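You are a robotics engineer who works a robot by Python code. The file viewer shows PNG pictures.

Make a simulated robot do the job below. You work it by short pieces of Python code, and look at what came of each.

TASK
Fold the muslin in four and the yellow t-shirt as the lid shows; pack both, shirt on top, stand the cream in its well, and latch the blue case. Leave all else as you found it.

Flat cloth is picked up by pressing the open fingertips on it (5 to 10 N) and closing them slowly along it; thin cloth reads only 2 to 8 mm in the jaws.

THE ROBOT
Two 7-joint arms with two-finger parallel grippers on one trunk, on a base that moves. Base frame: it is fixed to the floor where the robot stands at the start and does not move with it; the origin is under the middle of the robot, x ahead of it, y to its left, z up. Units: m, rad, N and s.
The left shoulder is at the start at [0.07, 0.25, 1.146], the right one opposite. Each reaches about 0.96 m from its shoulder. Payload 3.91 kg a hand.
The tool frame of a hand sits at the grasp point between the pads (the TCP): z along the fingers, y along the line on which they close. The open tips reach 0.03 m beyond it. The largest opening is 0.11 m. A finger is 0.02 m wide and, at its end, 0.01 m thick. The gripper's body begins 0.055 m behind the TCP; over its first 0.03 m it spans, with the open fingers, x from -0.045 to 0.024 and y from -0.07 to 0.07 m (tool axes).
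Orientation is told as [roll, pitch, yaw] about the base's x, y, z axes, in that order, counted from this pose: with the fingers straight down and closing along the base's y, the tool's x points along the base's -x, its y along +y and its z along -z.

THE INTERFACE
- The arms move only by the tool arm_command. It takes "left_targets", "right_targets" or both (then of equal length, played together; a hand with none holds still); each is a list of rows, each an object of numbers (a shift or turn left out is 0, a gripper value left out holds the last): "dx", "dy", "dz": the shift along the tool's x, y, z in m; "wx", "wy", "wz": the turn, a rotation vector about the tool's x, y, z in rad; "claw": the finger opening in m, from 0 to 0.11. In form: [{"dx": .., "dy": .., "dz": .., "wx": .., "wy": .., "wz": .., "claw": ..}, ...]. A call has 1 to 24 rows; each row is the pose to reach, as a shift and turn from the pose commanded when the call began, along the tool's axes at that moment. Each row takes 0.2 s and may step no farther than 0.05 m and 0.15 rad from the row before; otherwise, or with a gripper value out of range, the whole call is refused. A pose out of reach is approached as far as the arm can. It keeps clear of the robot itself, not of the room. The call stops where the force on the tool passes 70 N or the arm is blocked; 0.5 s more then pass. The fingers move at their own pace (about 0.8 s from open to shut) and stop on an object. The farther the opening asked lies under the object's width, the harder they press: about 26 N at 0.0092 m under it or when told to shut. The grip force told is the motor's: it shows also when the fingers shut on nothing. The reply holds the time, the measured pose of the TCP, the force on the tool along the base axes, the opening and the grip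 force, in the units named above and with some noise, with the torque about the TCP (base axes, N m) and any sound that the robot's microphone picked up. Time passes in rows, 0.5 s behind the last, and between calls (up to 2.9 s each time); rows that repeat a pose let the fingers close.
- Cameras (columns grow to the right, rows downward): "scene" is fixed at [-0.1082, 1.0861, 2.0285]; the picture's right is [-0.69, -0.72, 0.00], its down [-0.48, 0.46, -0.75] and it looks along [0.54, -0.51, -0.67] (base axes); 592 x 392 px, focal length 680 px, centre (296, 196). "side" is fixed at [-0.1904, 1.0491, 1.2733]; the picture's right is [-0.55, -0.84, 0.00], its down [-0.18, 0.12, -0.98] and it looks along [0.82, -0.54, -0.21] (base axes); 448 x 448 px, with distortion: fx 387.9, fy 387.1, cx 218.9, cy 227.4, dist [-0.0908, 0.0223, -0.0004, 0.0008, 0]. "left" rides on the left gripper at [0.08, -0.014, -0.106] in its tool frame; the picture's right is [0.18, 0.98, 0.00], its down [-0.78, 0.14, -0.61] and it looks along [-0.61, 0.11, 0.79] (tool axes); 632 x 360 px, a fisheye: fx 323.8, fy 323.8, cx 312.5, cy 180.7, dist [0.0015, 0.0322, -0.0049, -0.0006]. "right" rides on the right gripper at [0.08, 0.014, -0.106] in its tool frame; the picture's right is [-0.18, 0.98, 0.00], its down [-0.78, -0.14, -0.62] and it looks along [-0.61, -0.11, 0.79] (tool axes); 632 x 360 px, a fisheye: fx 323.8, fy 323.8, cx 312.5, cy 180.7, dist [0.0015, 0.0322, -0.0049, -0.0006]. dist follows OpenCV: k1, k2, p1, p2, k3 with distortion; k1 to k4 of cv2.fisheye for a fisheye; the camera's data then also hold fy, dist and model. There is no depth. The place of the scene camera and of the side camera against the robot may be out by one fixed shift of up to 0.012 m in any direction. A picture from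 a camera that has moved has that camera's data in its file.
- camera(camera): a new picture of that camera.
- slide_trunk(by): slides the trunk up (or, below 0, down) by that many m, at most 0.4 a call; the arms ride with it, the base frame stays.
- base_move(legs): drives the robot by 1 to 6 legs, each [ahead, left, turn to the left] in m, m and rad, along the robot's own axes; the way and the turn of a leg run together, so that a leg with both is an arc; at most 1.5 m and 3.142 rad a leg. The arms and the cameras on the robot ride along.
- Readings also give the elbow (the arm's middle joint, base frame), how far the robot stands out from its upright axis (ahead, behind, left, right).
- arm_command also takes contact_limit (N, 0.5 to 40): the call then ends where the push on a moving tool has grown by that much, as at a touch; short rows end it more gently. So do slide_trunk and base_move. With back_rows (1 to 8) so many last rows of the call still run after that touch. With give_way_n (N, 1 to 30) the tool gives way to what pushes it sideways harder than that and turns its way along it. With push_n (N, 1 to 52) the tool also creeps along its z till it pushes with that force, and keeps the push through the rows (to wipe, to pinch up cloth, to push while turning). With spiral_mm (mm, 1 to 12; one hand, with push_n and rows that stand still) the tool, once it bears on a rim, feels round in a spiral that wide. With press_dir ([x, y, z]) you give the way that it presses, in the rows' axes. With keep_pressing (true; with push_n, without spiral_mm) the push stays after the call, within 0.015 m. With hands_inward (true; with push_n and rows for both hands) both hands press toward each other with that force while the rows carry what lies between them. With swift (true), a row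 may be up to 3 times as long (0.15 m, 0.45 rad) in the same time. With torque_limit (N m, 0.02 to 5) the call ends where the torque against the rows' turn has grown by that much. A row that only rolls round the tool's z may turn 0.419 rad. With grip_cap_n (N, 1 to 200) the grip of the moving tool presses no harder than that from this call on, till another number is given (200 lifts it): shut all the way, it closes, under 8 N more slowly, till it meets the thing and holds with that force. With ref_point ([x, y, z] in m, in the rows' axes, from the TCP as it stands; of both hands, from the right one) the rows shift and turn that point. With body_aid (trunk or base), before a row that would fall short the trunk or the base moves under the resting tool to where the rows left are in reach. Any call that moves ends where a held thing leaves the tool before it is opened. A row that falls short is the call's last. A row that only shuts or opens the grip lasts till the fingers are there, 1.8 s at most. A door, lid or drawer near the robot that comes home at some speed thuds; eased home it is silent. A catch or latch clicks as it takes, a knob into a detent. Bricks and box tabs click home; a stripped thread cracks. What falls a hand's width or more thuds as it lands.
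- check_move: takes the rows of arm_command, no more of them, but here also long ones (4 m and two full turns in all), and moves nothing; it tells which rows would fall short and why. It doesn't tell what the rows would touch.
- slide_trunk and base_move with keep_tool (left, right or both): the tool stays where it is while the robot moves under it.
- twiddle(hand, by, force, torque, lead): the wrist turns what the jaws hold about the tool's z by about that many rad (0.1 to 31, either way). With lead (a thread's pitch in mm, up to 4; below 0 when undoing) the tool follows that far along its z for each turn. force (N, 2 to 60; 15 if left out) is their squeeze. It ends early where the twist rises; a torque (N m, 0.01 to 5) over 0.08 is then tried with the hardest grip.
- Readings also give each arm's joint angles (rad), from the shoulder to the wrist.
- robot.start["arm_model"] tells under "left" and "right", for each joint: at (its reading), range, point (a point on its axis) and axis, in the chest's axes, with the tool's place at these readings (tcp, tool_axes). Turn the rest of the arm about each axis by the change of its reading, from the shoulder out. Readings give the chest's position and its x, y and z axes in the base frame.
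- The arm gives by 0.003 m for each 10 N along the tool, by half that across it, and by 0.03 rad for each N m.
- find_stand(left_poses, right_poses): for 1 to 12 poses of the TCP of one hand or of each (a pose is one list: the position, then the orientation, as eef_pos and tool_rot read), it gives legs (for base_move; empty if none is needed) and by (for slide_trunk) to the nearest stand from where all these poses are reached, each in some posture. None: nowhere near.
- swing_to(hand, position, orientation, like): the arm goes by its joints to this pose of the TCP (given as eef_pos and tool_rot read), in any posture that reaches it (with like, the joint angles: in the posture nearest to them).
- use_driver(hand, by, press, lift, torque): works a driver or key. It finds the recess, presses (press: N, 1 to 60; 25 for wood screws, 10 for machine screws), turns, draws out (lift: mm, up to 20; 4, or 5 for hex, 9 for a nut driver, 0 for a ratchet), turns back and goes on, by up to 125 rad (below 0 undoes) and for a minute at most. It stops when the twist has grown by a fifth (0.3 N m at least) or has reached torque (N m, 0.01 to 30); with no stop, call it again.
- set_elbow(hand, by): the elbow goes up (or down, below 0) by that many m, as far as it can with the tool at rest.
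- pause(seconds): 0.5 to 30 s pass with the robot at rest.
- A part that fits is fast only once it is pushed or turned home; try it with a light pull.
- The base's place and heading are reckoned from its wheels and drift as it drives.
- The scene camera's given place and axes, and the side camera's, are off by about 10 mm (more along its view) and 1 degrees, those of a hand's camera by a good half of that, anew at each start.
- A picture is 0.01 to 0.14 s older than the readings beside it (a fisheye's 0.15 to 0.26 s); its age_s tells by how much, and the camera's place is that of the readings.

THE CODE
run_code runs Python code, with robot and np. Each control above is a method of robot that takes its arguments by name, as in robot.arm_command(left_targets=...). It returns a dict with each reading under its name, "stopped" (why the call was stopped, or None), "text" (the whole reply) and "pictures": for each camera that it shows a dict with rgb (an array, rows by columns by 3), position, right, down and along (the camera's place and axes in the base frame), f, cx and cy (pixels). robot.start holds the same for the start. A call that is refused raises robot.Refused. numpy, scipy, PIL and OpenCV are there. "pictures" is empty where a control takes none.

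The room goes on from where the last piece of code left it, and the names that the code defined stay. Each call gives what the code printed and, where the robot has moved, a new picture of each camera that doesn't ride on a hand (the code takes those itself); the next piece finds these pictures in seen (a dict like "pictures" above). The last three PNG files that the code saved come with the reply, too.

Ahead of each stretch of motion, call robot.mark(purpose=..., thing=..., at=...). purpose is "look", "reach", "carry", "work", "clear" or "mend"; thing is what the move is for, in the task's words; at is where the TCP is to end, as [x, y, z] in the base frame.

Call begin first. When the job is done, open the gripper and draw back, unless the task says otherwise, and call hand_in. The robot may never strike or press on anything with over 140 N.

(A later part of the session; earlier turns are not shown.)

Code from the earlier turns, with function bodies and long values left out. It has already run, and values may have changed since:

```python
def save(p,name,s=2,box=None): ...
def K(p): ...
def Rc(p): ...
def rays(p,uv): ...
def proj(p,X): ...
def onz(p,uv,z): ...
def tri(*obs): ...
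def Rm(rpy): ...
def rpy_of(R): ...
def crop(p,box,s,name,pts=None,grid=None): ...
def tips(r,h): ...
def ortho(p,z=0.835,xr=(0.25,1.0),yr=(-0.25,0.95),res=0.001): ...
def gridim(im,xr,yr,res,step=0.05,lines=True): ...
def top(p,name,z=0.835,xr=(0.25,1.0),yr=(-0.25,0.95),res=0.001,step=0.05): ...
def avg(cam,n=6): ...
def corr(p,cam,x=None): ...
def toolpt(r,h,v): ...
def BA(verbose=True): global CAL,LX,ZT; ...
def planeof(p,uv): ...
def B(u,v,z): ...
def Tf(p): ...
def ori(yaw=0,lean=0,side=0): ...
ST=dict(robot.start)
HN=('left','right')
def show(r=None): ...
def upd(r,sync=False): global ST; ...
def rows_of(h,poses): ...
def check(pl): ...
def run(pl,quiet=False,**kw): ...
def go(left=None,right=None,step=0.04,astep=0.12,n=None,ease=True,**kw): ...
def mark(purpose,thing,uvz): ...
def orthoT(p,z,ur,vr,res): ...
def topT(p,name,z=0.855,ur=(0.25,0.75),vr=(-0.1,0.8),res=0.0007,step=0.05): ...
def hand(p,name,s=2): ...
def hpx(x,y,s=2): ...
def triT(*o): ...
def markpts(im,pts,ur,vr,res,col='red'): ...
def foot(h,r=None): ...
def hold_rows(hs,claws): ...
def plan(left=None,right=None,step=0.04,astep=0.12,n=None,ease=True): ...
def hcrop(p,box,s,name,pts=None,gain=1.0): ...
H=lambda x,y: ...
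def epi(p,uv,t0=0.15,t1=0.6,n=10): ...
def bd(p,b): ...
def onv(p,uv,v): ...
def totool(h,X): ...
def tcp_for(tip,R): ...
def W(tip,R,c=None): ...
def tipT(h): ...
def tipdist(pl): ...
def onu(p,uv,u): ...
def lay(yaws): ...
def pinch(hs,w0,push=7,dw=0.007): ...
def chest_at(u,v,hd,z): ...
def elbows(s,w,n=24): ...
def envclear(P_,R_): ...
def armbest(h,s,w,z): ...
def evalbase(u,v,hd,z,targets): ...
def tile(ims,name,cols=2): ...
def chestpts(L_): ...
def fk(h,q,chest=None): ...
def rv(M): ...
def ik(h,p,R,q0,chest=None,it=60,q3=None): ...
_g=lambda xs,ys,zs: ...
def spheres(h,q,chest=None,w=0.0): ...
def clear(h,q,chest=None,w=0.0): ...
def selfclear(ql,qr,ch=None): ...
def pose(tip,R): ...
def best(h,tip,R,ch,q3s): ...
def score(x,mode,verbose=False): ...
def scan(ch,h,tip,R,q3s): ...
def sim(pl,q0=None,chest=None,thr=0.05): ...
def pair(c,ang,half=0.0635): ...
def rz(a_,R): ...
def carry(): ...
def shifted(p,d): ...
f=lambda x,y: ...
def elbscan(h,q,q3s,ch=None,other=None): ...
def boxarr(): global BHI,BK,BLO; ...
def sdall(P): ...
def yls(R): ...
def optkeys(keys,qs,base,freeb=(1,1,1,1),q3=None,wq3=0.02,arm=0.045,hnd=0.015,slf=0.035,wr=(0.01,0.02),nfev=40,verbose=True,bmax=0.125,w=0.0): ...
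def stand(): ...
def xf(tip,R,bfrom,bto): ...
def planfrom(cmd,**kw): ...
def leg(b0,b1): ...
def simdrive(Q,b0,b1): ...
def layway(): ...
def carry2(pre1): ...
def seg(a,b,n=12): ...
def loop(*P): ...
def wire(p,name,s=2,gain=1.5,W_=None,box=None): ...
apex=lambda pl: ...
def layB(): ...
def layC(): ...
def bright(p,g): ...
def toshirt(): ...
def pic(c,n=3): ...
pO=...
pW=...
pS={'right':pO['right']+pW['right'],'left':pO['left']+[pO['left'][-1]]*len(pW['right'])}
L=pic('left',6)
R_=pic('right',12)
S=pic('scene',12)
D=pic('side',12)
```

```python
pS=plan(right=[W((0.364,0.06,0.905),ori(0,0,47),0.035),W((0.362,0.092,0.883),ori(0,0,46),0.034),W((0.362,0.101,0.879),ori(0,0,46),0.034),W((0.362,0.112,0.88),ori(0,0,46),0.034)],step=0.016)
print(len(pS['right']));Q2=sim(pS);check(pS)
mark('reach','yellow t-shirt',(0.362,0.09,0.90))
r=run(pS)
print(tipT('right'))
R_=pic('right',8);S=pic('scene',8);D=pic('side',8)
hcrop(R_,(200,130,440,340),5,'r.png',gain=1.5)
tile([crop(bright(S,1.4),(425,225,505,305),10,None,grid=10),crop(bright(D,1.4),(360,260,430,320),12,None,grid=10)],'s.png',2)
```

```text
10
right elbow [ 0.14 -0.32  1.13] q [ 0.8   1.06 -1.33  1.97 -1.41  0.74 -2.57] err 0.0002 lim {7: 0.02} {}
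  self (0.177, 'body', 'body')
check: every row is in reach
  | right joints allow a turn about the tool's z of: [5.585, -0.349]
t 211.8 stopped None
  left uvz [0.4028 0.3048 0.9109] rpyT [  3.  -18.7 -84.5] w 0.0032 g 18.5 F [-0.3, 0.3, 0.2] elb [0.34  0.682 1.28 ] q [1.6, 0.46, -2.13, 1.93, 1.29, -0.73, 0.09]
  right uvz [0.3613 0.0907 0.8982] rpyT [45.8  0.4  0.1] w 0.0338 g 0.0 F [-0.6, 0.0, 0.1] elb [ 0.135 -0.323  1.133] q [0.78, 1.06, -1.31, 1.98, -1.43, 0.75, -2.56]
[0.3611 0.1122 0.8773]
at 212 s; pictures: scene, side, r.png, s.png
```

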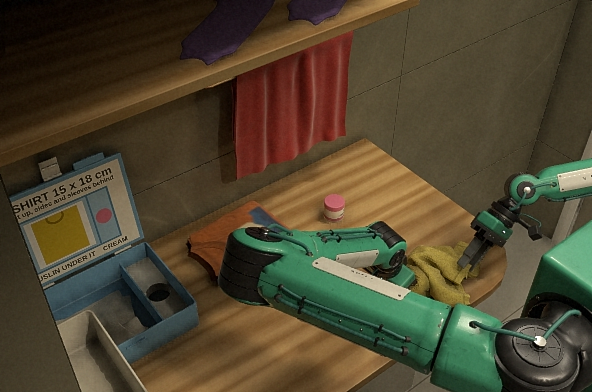

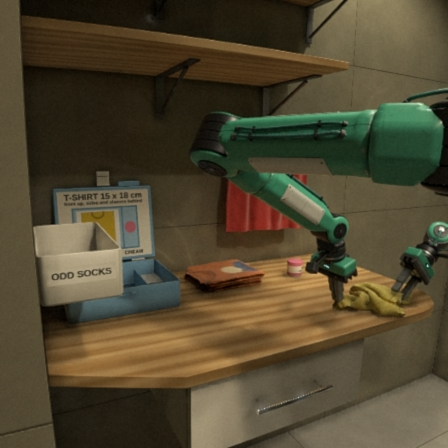

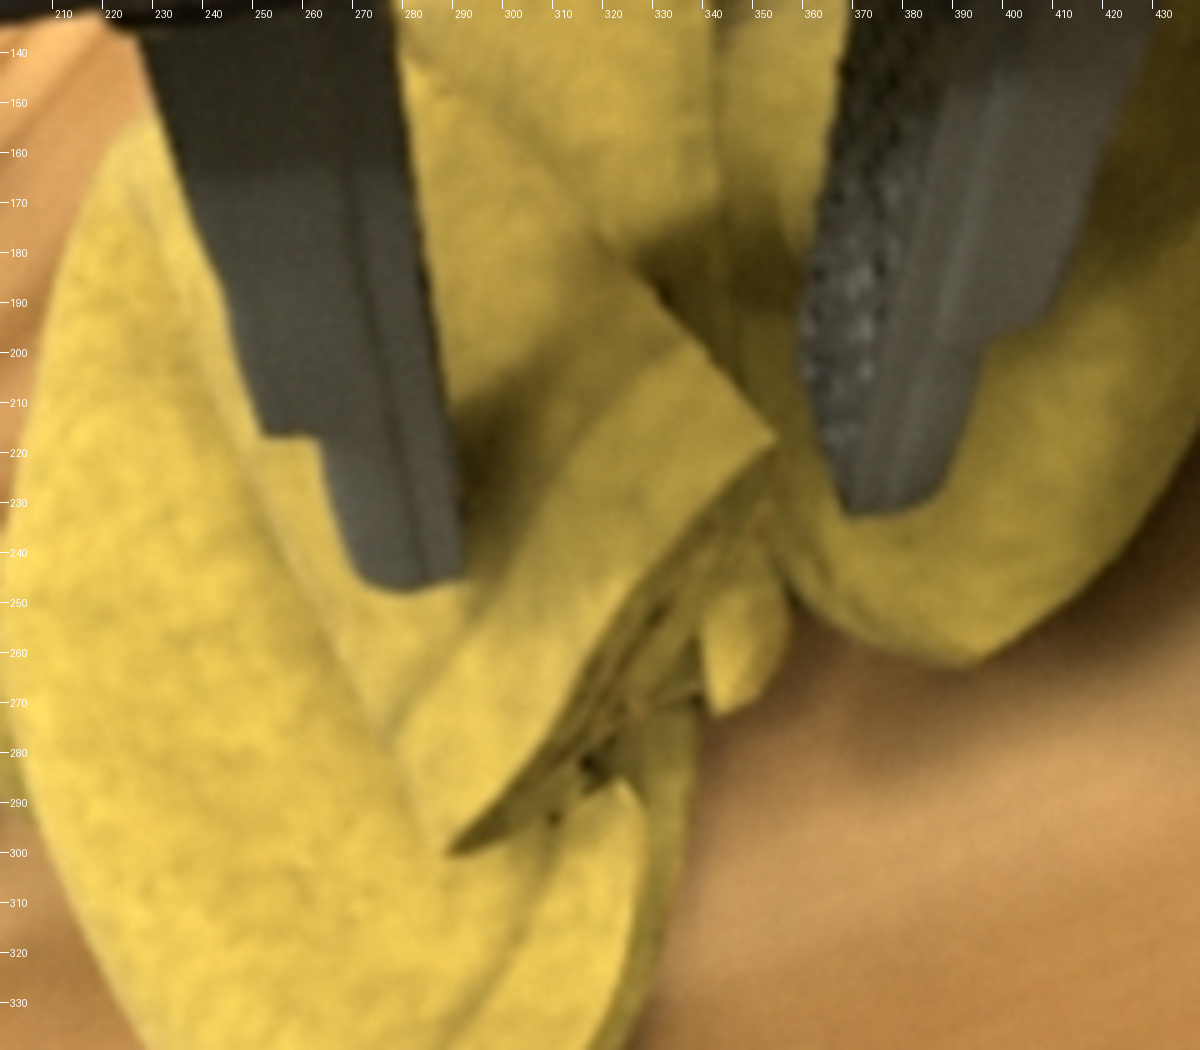

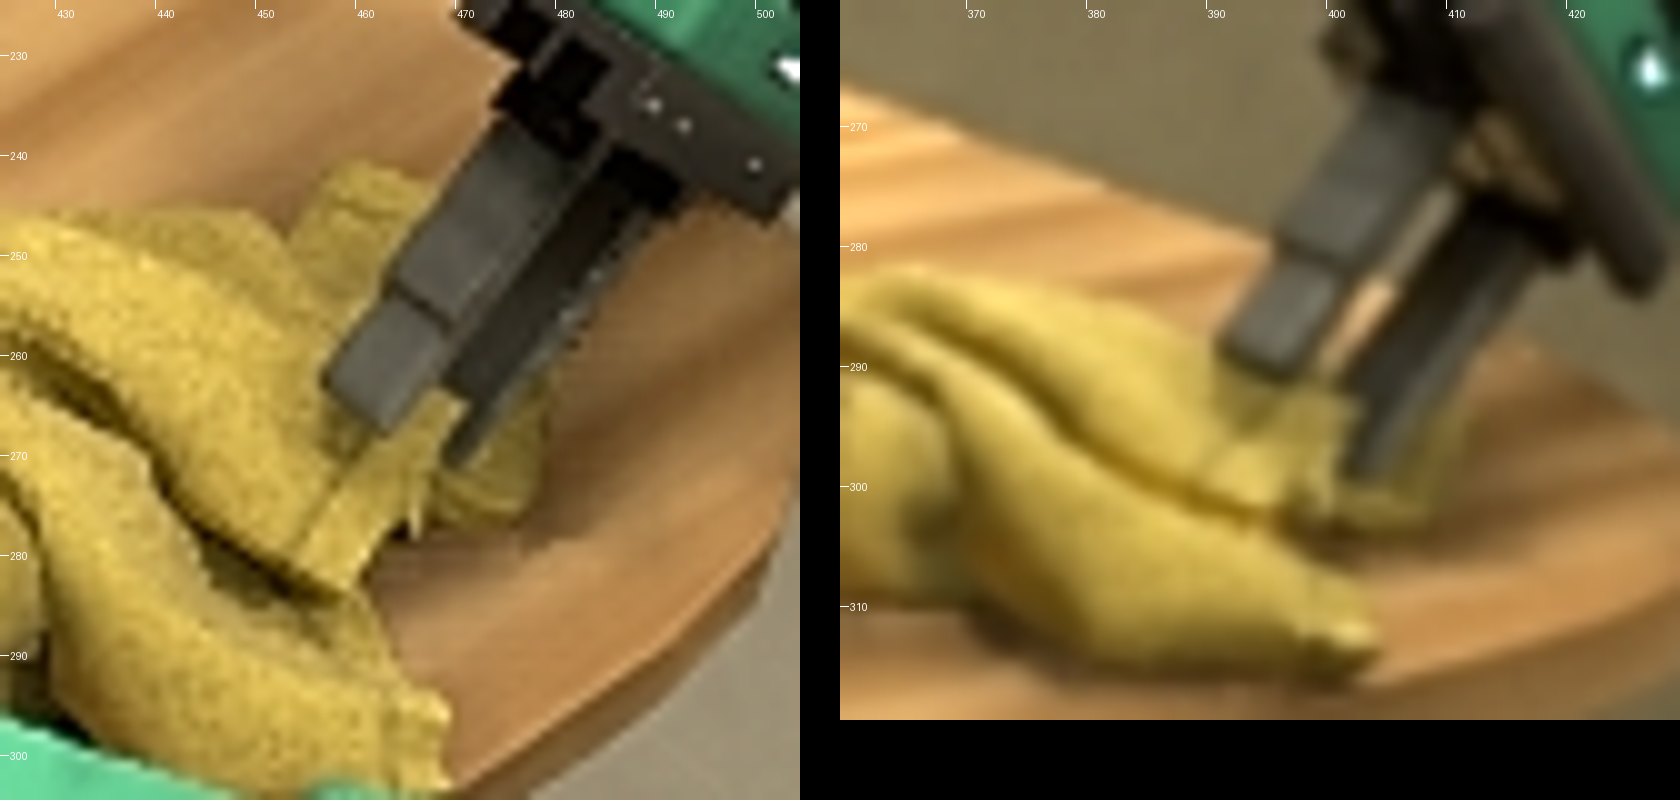

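```python
X,e=triT((R_,H(355,217)),(S,(471.3,264.5)));print(X,e,totool(ST,'right',B(*X)) if 'totool' in globals() else '')
r=go(right=[W((0.361,0.121,0.883),ori(0,0,46),0.028),W((0.361,0.126,0.882),ori(0,0,46),0.014),W((0.361,0.127,0.882),ori(0,0,46),0.0)],n=4,ease=False,quiet=True)
r=run(hold_rows(['right'],[0,0]))
R_=pic('right',8)
hcrop(R_,(200,130,440,340),5,'r.png',gain=1.5)
```

```text
Traceback (most recent call last):
  File "code115", line 2, in <module>
    X,e=triT((R_,H(355,217)),(S,(471.3,264.5)));print(X,e,totool(ST,'right',B(*X)) if 'totool' in globals() else '')
                                                          ~~~~~~^^^^^^^^^^^^^^^^^^
TypeError: totool() takes 2 positional arguments but 3 were given
at 212 s; pictures: none, as the robot has not moved
```

```python
X,e=triT((R_,H(355,217)),(S,(471.3,264.5)));print(X,e,Rm(ST['right_tool_rot']).T@(B(*X)-np.array(ST['right_eef_pos'])))
pS=plan(right=[W((0.361,0.121,0.883),ori(0,0,46),0.028),W((0.361,0.126,0.882),ori(0,0,46),0.014),W((0.361,0.127,0.882),ori(0,0,46),0.0)],n=4,ease=False)
pS['right']+= [pS['right'][-1]]*2
r=run(pS)
R_=pic('right',8)
hcrop(R_,(200,130,440,340),5,'r.png',gain=1.5)
```

```text
[0.3532 0.0956 0.8795] [0.0001, 0.0001] [ 0.0079 -0.0101  0.0166]
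  | right joints allow a turn about the tool's z of: [5.585, -0.524]
t 213.6 stopped None
  left uvz [0.4028 0.3048 0.9109] rpyT [  3.  -18.7 -84.5] w 0.0032 g 19.0 F [-0.4, 0.3, 0.3] elb [0.34  0.682 1.28 ] q [1.6, 0.46, -2.13, 1.93, 1.29, -0.73, 0.09]
  right uvz [0.3605 0.1059 0.9003] rpyT [45.8  0.3  0.1] w 0.0042 g 26.4 F [-0.3, 0.0, 0.0] elb [ 0.144 -0.317  1.128] q [0.78, 1.03, -1.31, 2.0, -1.47, 0.75, -2.5]
at 214 s; pictures: scene, side, r.png
```

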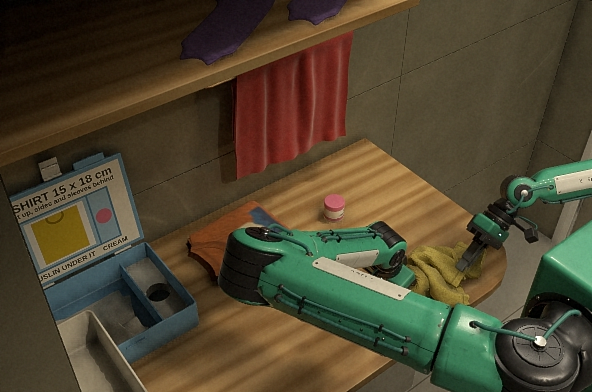

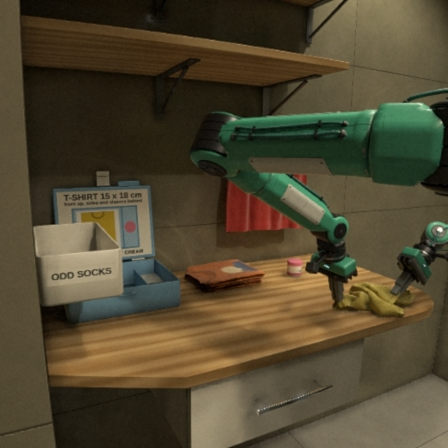

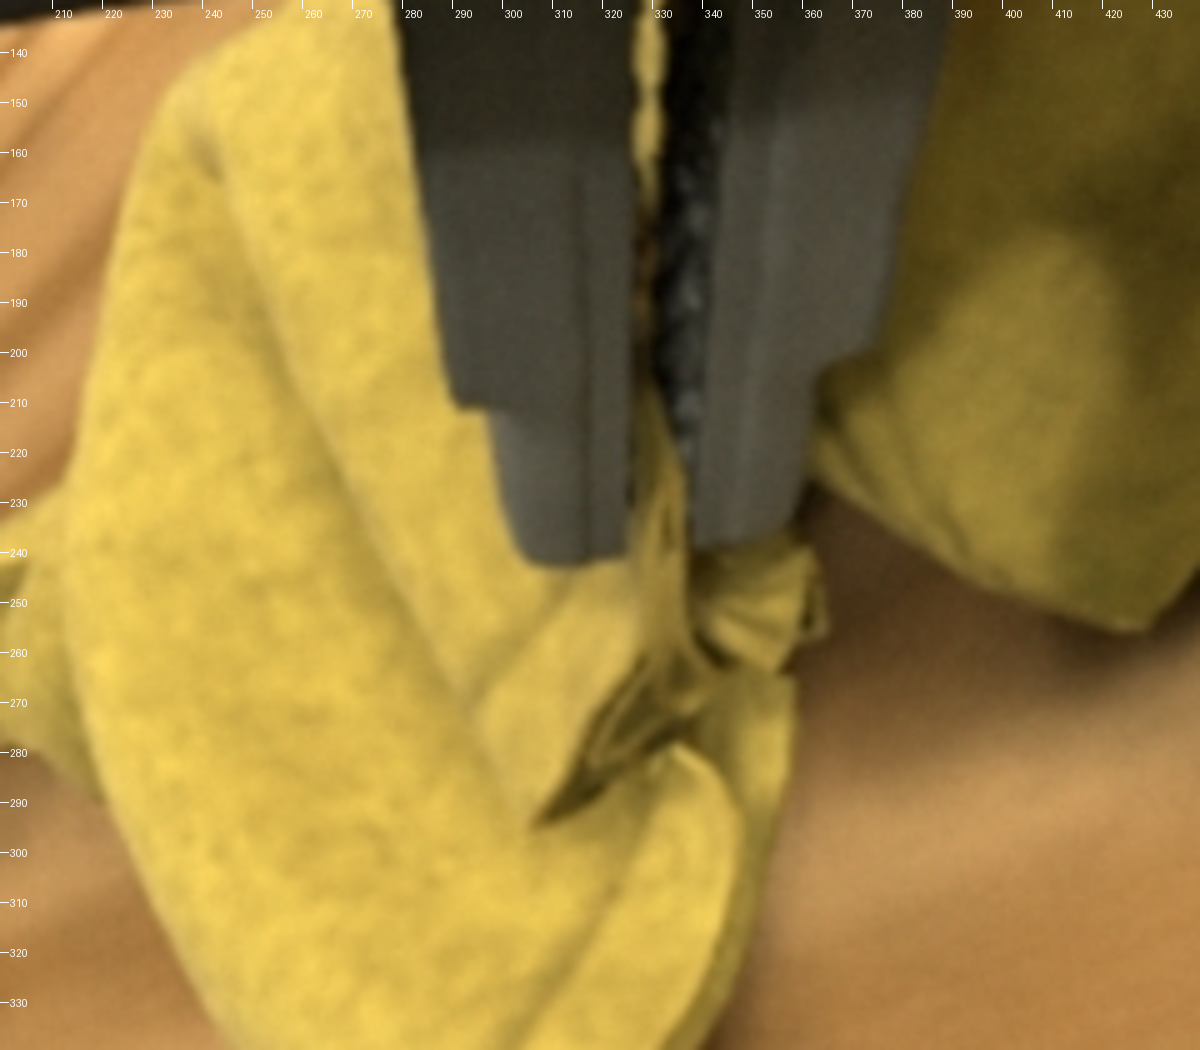

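```python
pS=plan(right=[W((0.375,0.115,0.95),ori(-25,0,48),0),W((0.44,0.11,1.03),ori(-80,0,50),0),W((0.55,0.115,1.03),ori(-125,0,50),0)],
        left=[W((0.402,0.305,0.88),ori(-84,5,-18),0),W((0.39,0.33,0.875),ori(-84,5,-18),0),W((0.38,0.36,0.875),ori(-84,5,-18),0)],step=0.03,astep=0.135)
print(len(pS['right']),tipdist(pS));Q2=sim(pS);c=check(pS)
if 'every row' in c['text']:
    mark('work','yellow t-shirt',(0.55,0.09,1.05))
    r=run(pS)
    L=pic('left',6);R_=pic('right',6);S=pic('scene',6);D=pic('side',6)
    tile([hand(bright(L,1.4),None,1.6),hand(bright(R_,1.4),None,1.6)],'h.png',1)
    tile([crop(bright(S,1.4),(320,140,510,320),4.5,None,grid=10),crop(bright(D,1.4),(280,190,448,330),5.5,None,grid=10)],'s.png',2)
```

```text
20 [0.178 0.183 0.189 0.196 0.204 0.213 0.222 0.233 0.244 0.255 0.265 0.273
 0.279 0.286 0.294 0.302 0.311 0.319 0.328 0.336]
left elbow [0.31 0.74 1.28] q [ 1.61  0.62 -2.2   2.03  1.22 -0.7   0.06] err 0.0 lim {} {}
right elbow [ 0.25 -0.27  1.19] q [ 1.22  0.84 -1.33  1.53 -1.04  1.05 -0.51] err 0.0002 lim {} {}
  self (0.17, 'body', 'body')
check: every row is in reach
  | left joints allow a turn about the tool's z of: [3.316, -3.142] / right joints allow a turn about the tool's z of: [4.189, -2.618]
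t 218.1 stopped None
  left uvz [0.3785 0.3698 0.9008] rpyT [  3.1 -18.9 -84.5] w 0.0032 g 19.1 F [0.8, -1.8, 1.4] elb [0.308 0.739 1.28 ] q [1.61, 0.63, -2.2, 2.04, 1.2, -0.7, 0.07]
  right uvz [0.5505 0.0933 1.0452] rpyT [ -34.5   38.4 -137.5] w 0.0042 g 26.4 F [-2.0, 2.4, -1.0] elb [ 0.247 -0.269  1.185] q [1.2, 0.84, -1.31, 1.54, -1.06, 1.06, -0.5]
at 220 s; pictures: scene, side, h.png, s.png
```

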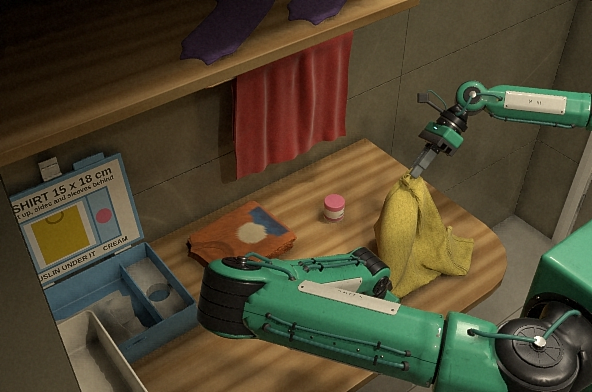

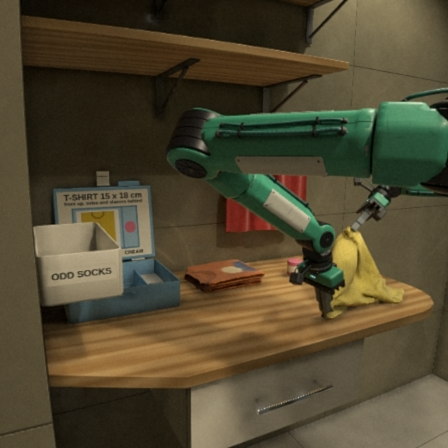

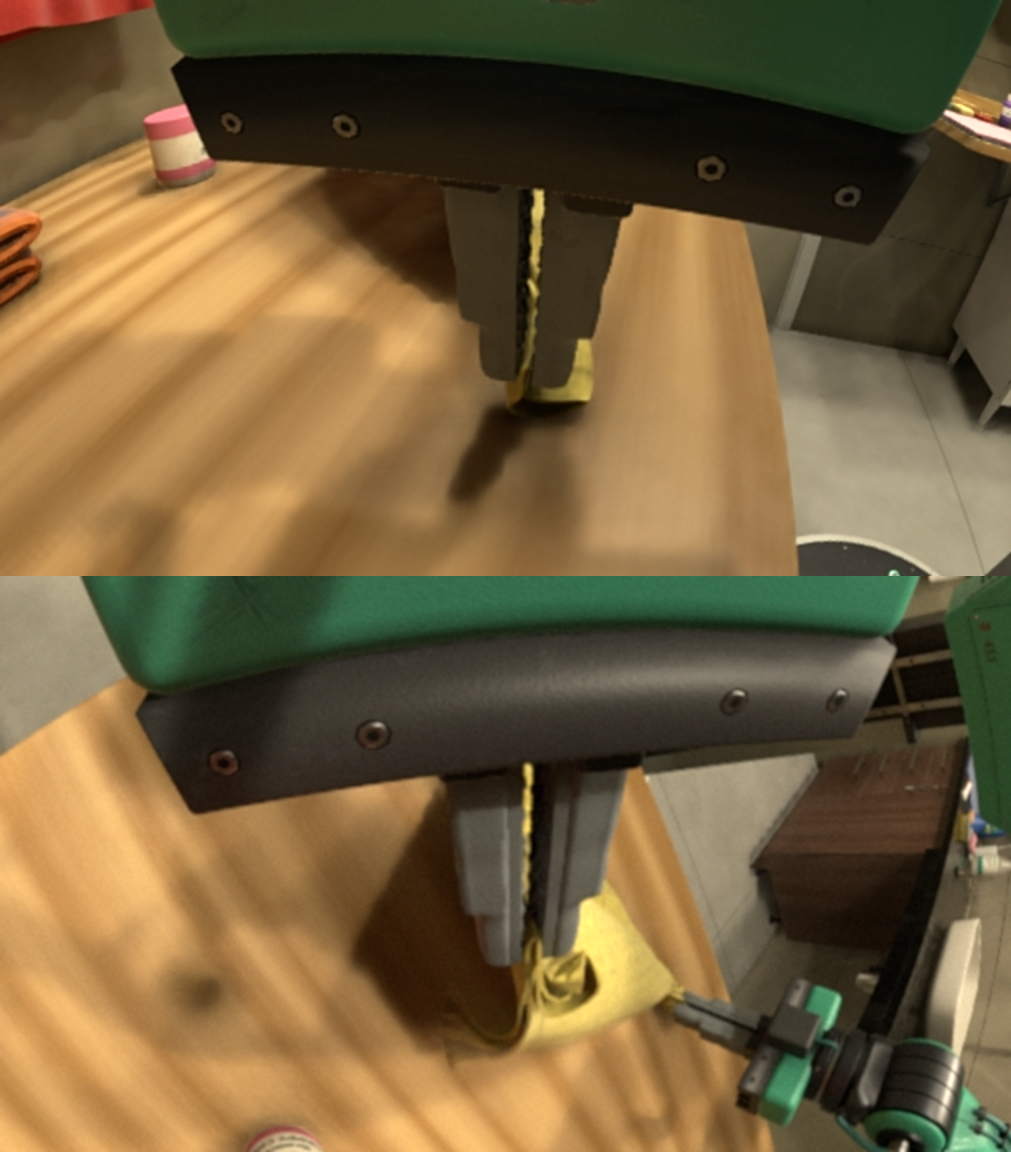

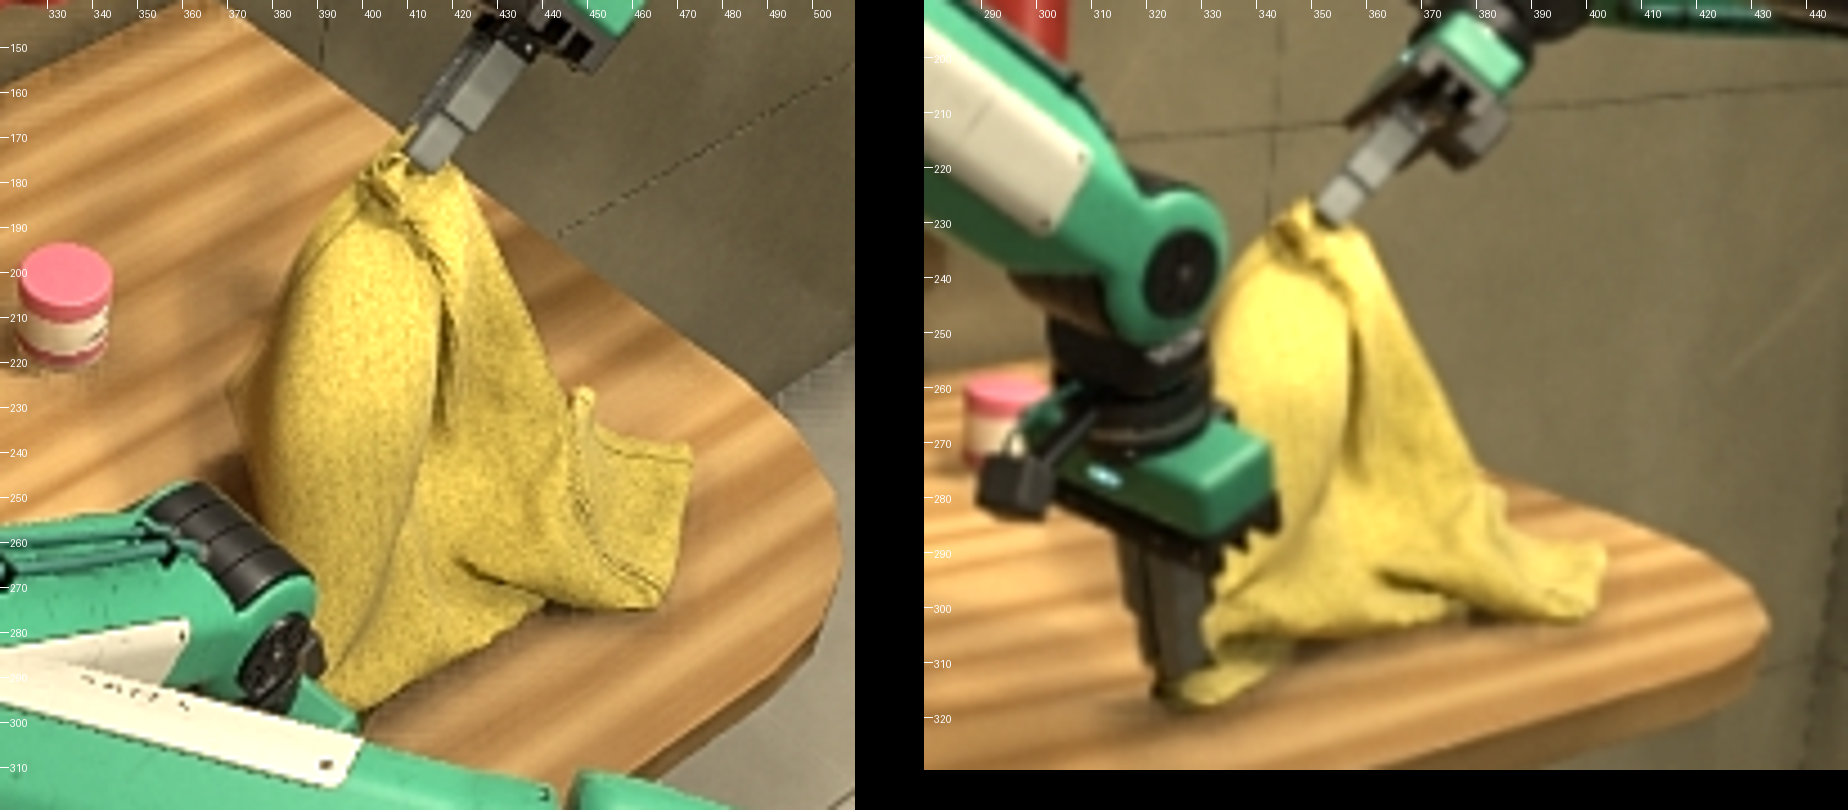

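```python
R_=pic('right',12);S=pic('scene',12);D=pic('side',12)
hcrop(R_,(265,180,445,315),8,'r.png',gain=1.5)
crop(bright(S,1.4),(360,155,480,305),8,'s.png',grid=10)
crop(bright(D,1.4),(320,210,410,322),10,'d.png',grid=10)
```

```text
at 221 s; pictures: r.png, s.png, d.png
```

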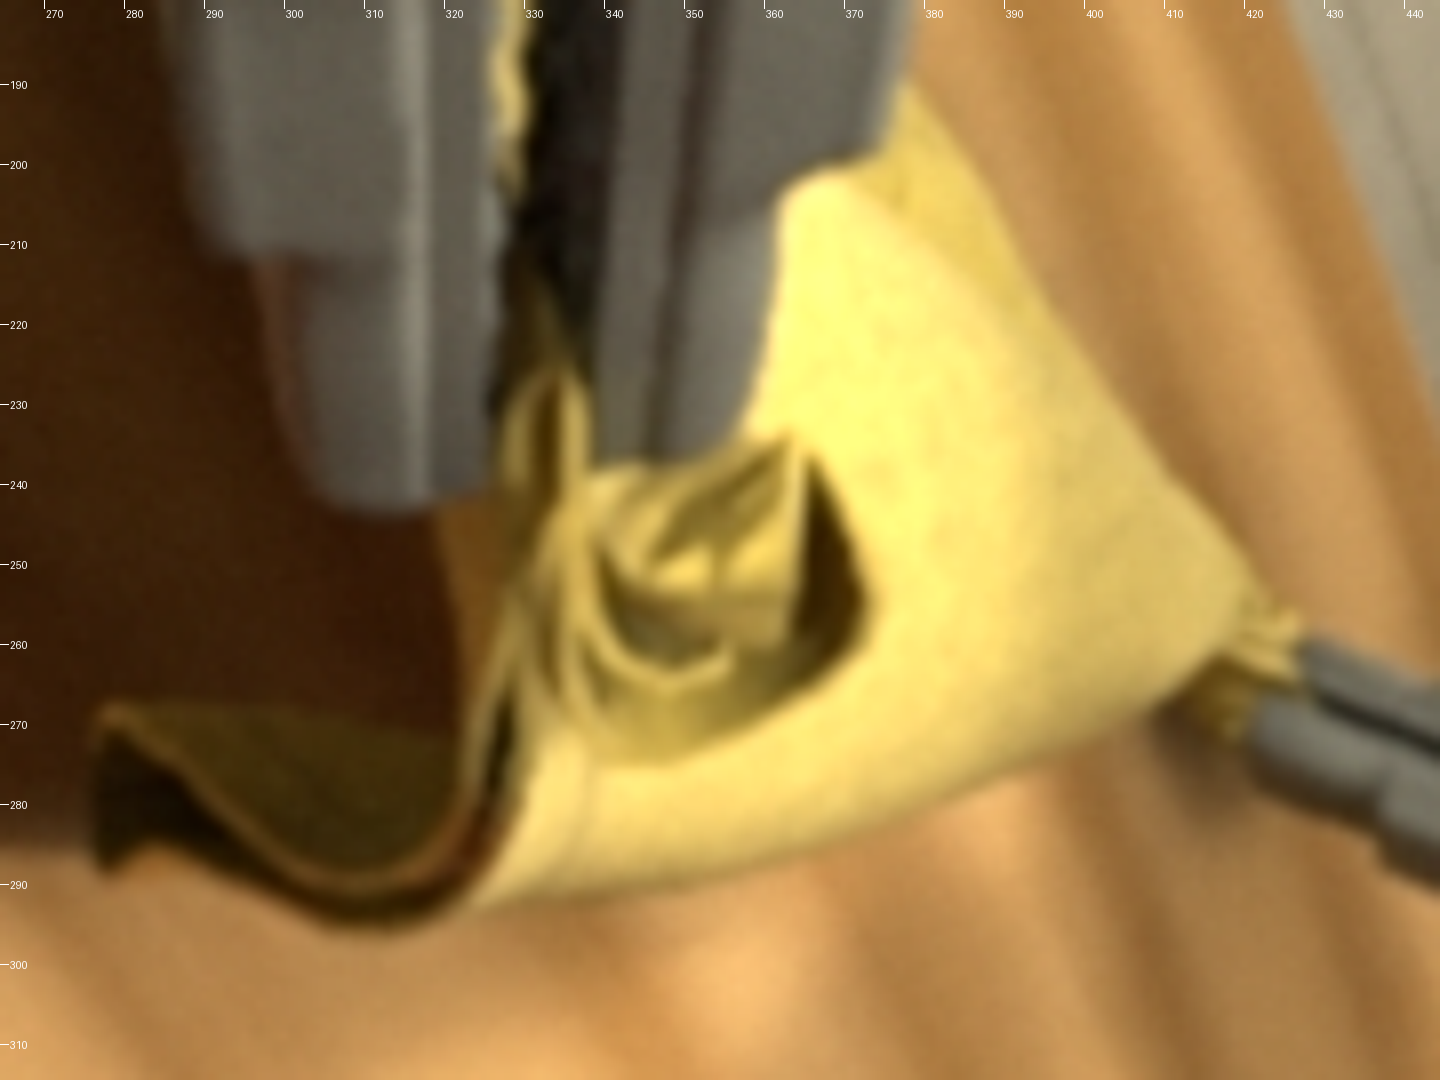

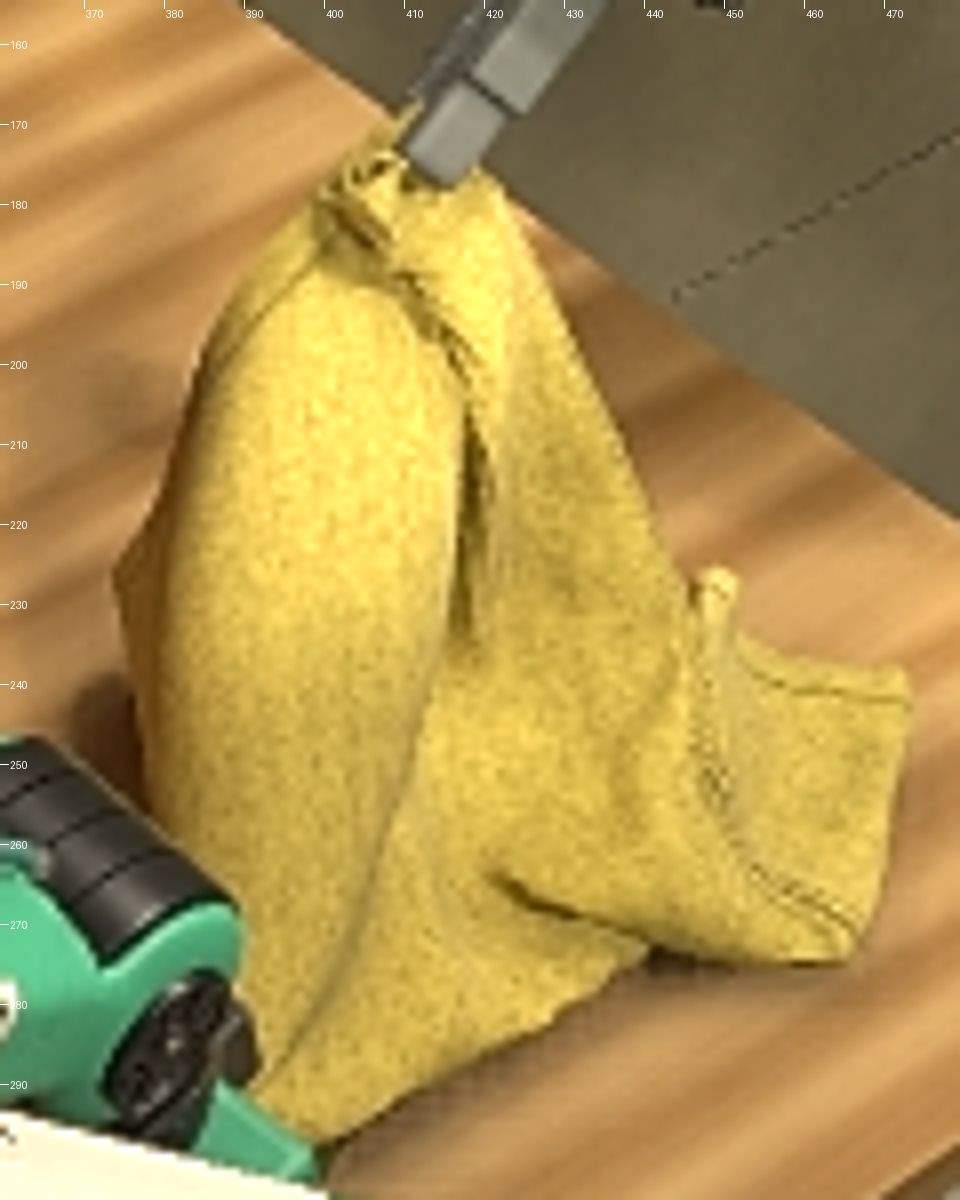

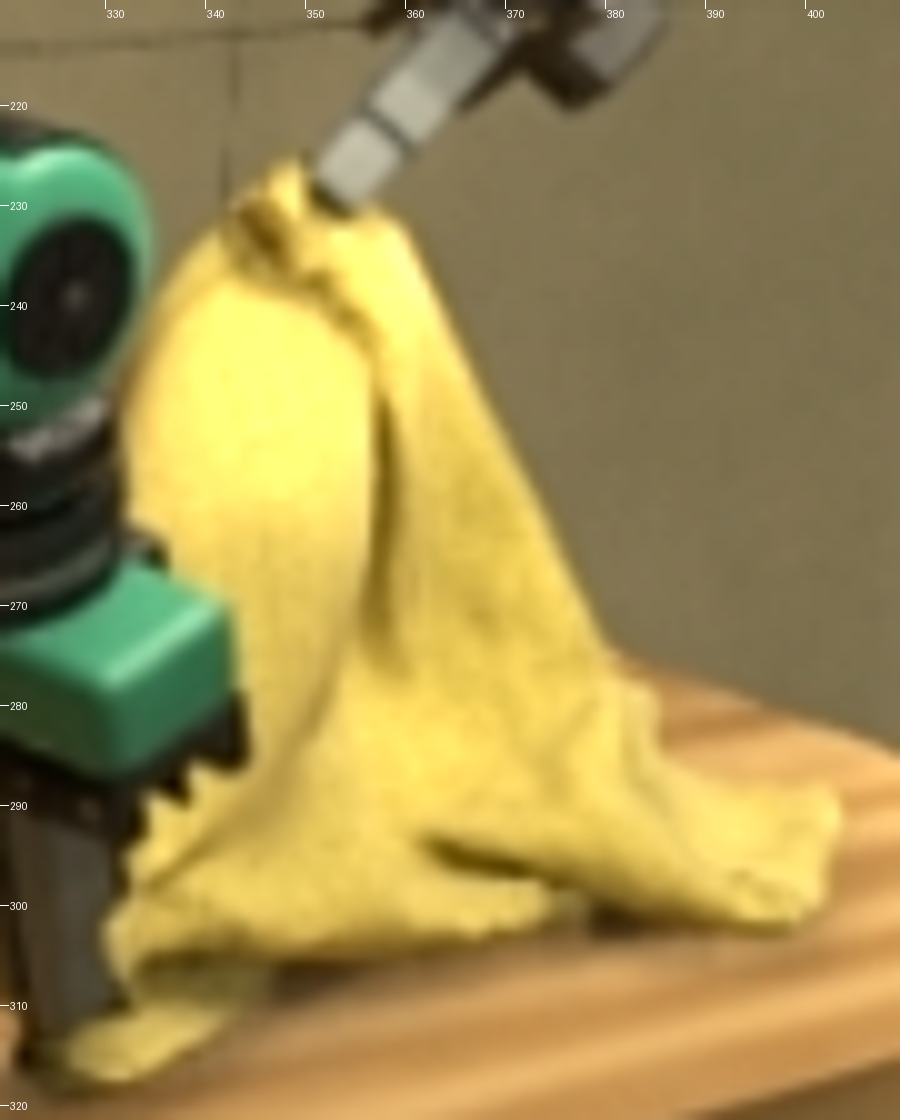

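```python
print('cam',Tf(R_['position']))
for px in ((277,270),(277,288),(310,293),(325,285)):
    print(px,[Tf(onz(R_,[H(*px)],z))[0].round(3).tolist() for z in (0.87,0.9,0.93,0.96,0.99)])
print(triT((R_,H(277,288)),(S,(373.5,226))),triT((R_,H(277,270)),(S,(373.5,226))),triT((R_,H(310,294)),(S,(384,203))))
print('armpit',triT((S,(446,229)),(D,(381,276))),'shoulder',triT((S,(466,273)),(D,(400,301))),'cuff',triT((S,(473,239)),(D,(403,289))))
pts=[B(*Tf(onz(R_,[H(277,279)],z))[0]) for z in (0.87,0.89,0.91,0.93,0.95,0.97)]
tile([crop(bright(S,1.6),(340,170,420,280),9,None,pts=pts),crop(bright(D,1.6),(290,220,370,320),9,None,pts=pts)],'s.png',2)
```

```text
cam [0.6066 0.0496 1.1506]
(277, 270) [[0.55, 0.205, 0.87], [0.556, 0.188, 0.9], [0.562, 0.172, 0.93], [0.568, 0.155, 0.96], [0.574, 0.138, 0.99]]
(277, 288) [[0.561, 0.221, 0.87], [0.566, 0.202, 0.9], [0.571, 0.184, 0.93], [0.576, 0.166, 0.96], [0.58, 0.147, 0.99]]
(310, 293) [[0.536, 0.253, 0.87], [0.543, 0.231, 0.9], [0.551, 0.209, 0.93], [0.558, 0.188, 0.96], [0.566, 0.166, 0.99]]
(325, 285) [[0.517, 0.259, 0.87], [0.526, 0.236, 0.9], [0.536, 0.214, 0.93], [0.546, 0.192, 0.96], [0.555, 0.169, 0.99]]
(array([0.5664, 0.2021, 0.901 ]), [0.0006, 0.0006]) (array([0.562 , 0.1954, 0.8969]), [0.0085, 0.0085]) (array([0.561 , 0.1825, 0.9681]), [0.0001, 0.0001])
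armpit (array([0.4554, 0.0705, 0.898 ]), [0.0013, 0.0013]) shoulder (array([0.351 , 0.1094, 0.8619]), [0.0015, 0.0015]) cuff (array([0.4152, 0.0109, 0.8593]), [0.0009, 0.0009])
at 221 s; pictures: s.png
```

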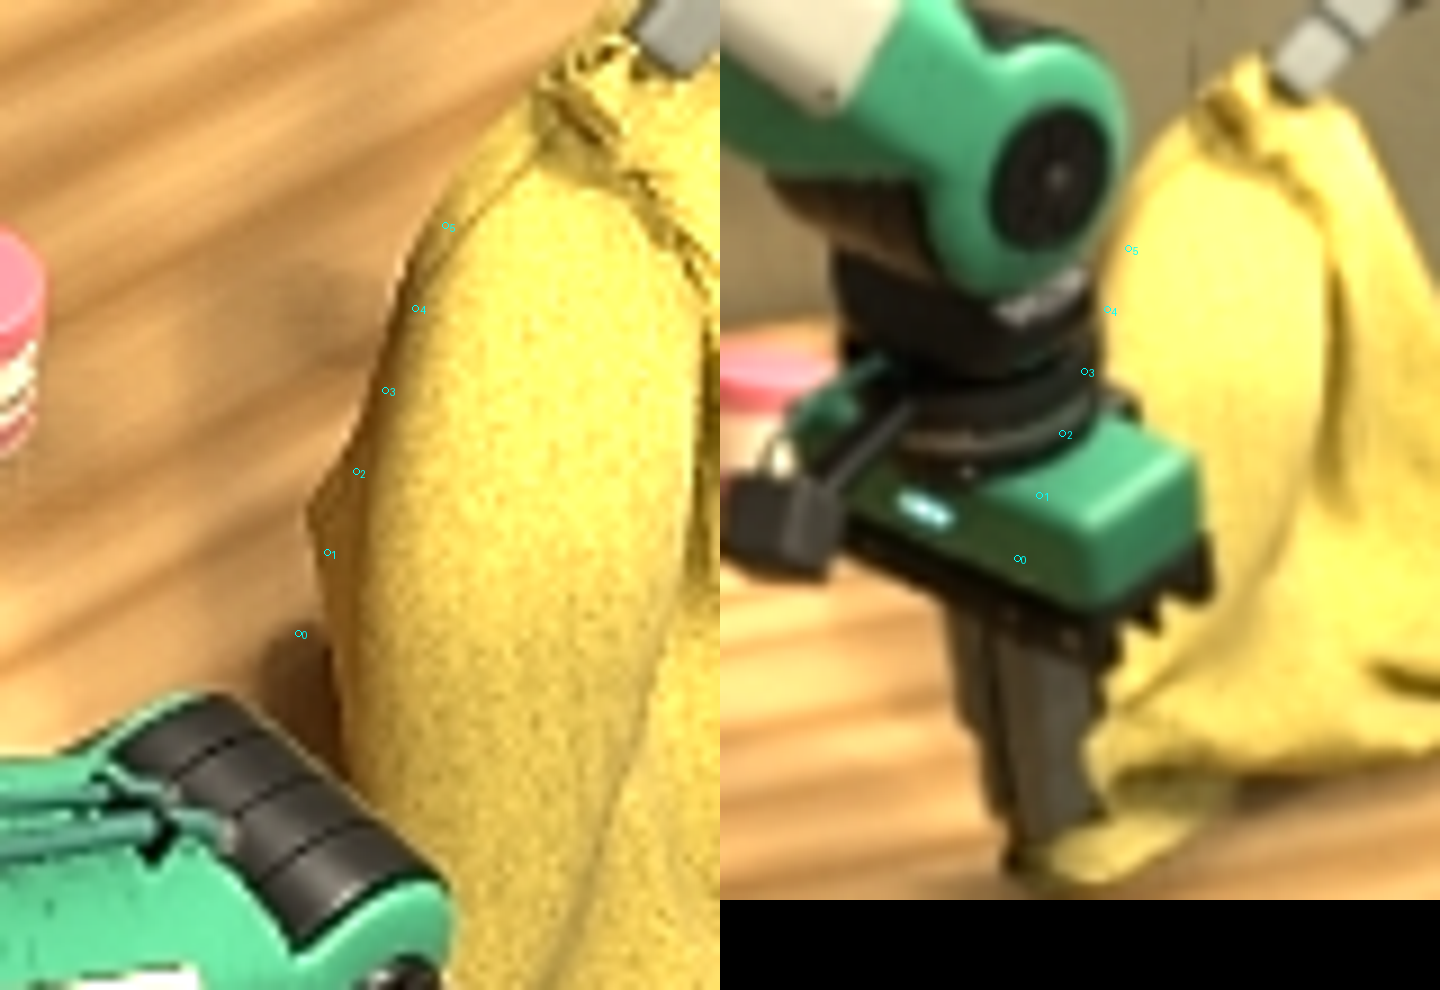

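```python
pO=plan(left=[W((0.384,0.352,0.87),ori(-84,5,-18),0.0),W((0.384,0.352,0.872),ori(-84,5,-18),0.024)],right=[W((0.551,0.113,1.022),ori(-127,0,50),0),W((0.553,0.11,1.01),ori(-130,0,50),0)],n=3,ease=False)
pW=planfrom({h:pO[h][-1] for h in HN},left=[W((0.392,0.365,0.92),ori(-85,4,-15),0.03),W((0.47,0.34,0.975),ori(-88,2,-10),0.044),W((0.545,0.28,0.97),ori(-90,0,-8),0.046)],
     right=[W((0.562,0.088,0.97),ori(-145,0,50),0),W((0.575,0.055,0.92),ori(-165,0,50),0),W((0.585,0.025,0.882),ori(-180,0,50),0)],step=0.03)
pS={h:pO[h]+pW[h] for h in HN}
print(len(pS['right']));Q2=sim(pS);c=check(pS)
if 'every row' in c['text']:
    mark('reach','yellow t-shirt',(0.545,0.28,1.0))
    r=run(pS)
    L=pic('left',8);R_=pic('right',8);S=pic('scene',8);D=pic('side',6)
    tile([hand(bright(L,1.4),None,1.6),hand(bright(R_,1.4),None,1.6)],'h.png',1)
    ur=(0.28,0.66);vr=(-0.08,0.40);res=0.0006
    tile([topT(bright(p,1.4),None,0.86,ur,vr,res,0.05) for p in (L,S)],'top.png',2)
```

```text
13
left elbow [0.37 0.6  1.32] q [ 1.71  0.26 -2.02  1.42  1.85 -1.06 -0.52] err 0.0 lim {} {}
right elbow [ 0.25 -0.25  1.14] q [ 1.09  0.77 -1.41  1.12 -0.87  1.1  -0.02] err 0.0002 lim {} {'table': (0.035, 'body')}
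  self (0.252, 'body', 'body')
check: every row is in reach
  | left joints allow a turn about the tool's z of: [2.443, -3.84] / right joints allow a turn about the tool's z of: [3.491, -2.967]
t 224.4 stopped None
  left uvz [0.5456 0.2846 0.9974] rpyT [ -0.2  -8.4 -90.2] w 0.0442 g 0.1 F [-0.2, 0.3, 0.3] elb [0.363 0.611 1.321] q [1.7, 0.28, -2.01, 1.44, 1.84, -1.06, -0.52]
  right uvz [0.5841 0.001  0.8977] rpyT [-49.8   0.  179.9] w 0.004 g 25.8 F [-0.9, -0.1, 0.3] elb [ 0.246 -0.252  1.145] q [1.09, 0.79, -1.42, 1.14, -0.87, 1.08, -0.02]
at 225 s; pictures: scene, side, h.png, top.png
```

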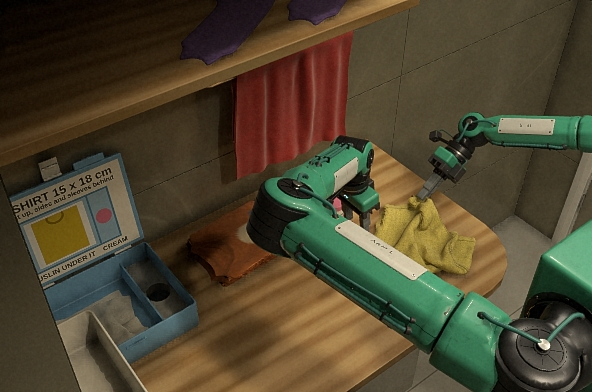

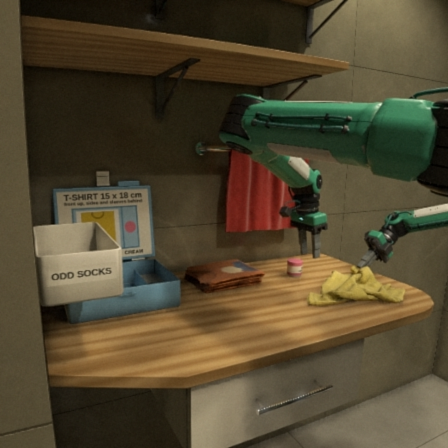

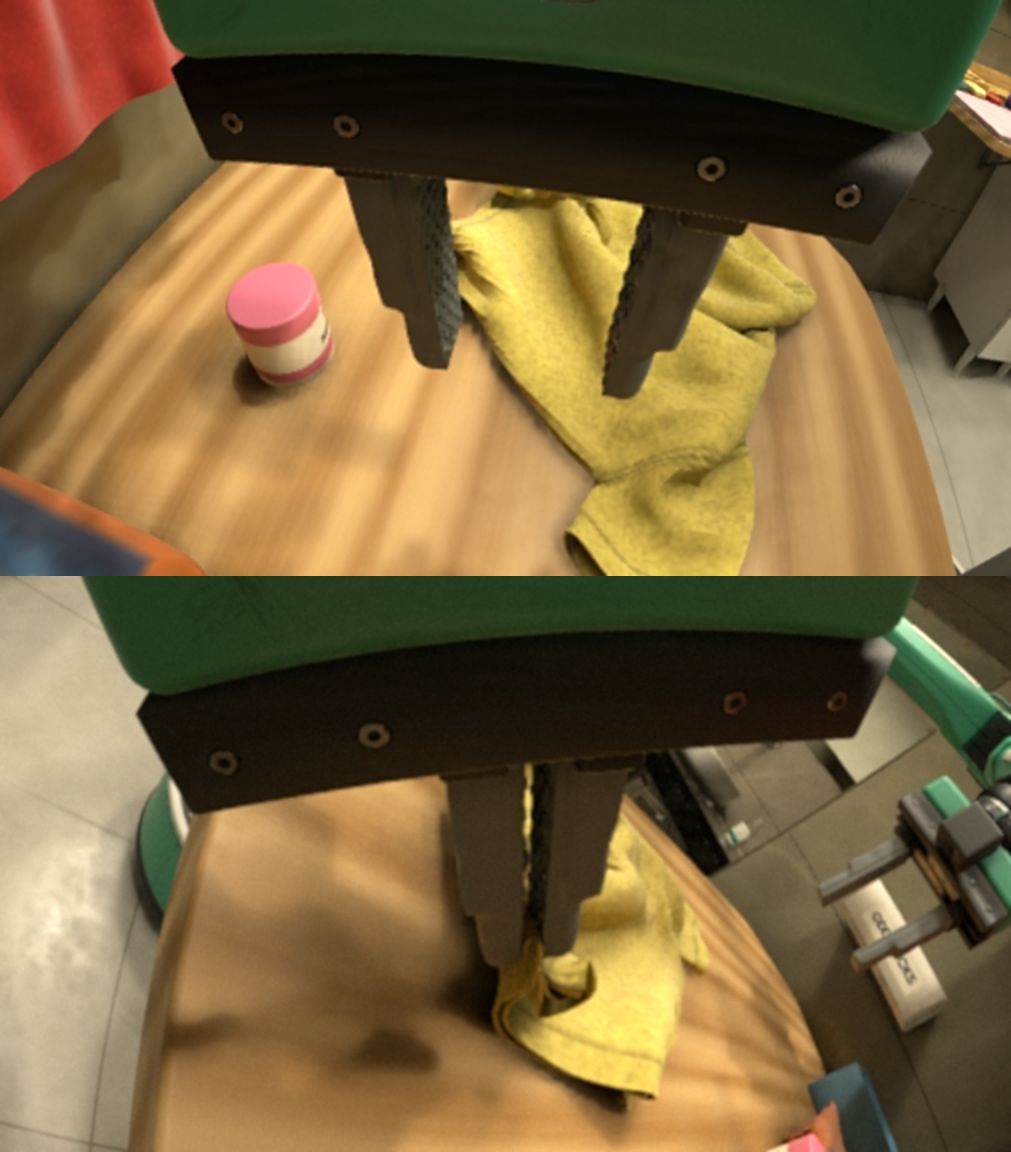

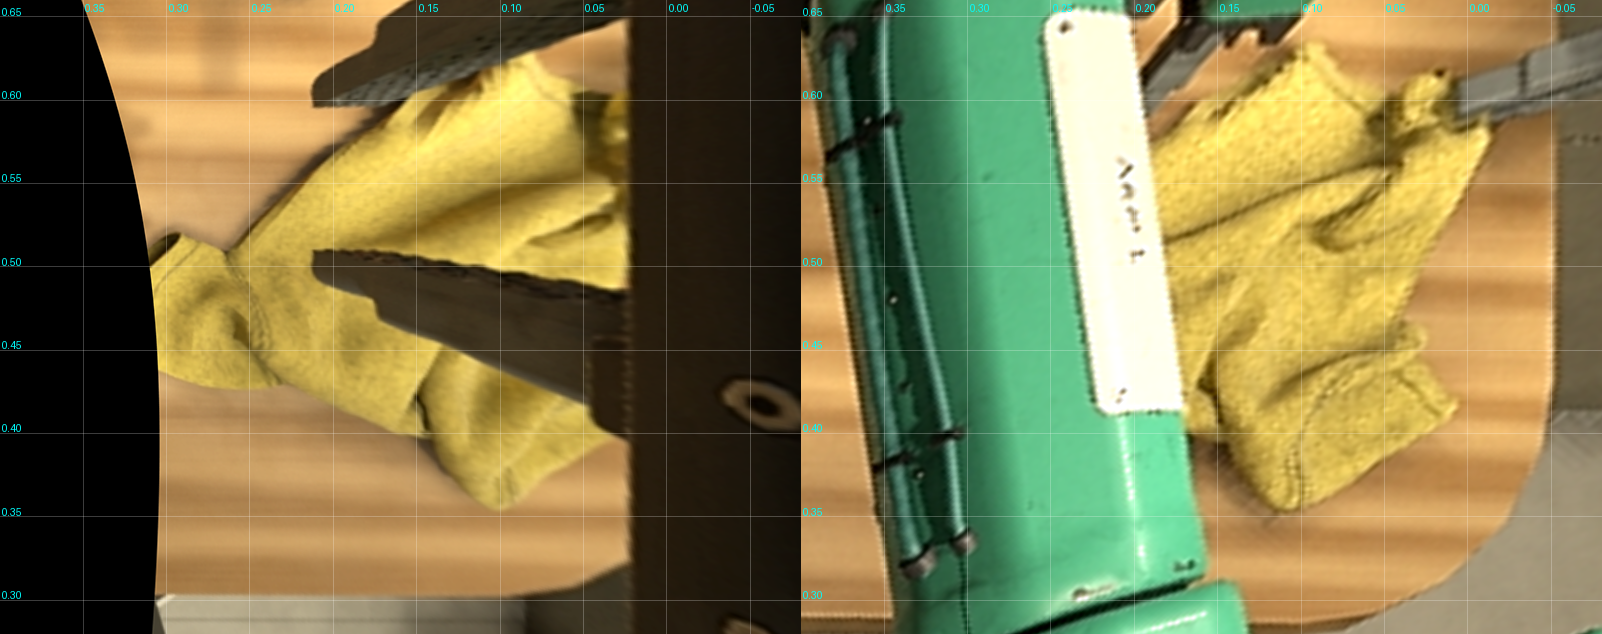

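```python
L=pic('left',12);R_=pic('right',12);S=pic('scene',12)
hcrop(R_,(295,200,450,345),8,'r.png',gain=1.5)
hcrop(L,(260,105,400,260),8,'l.png',gain=1.5)
crop(bright(S,1.4),(365,185,450,255),13,'s.png',grid=5)
```

```text
at 225 s; pictures: r.png, l.png, s.png
```

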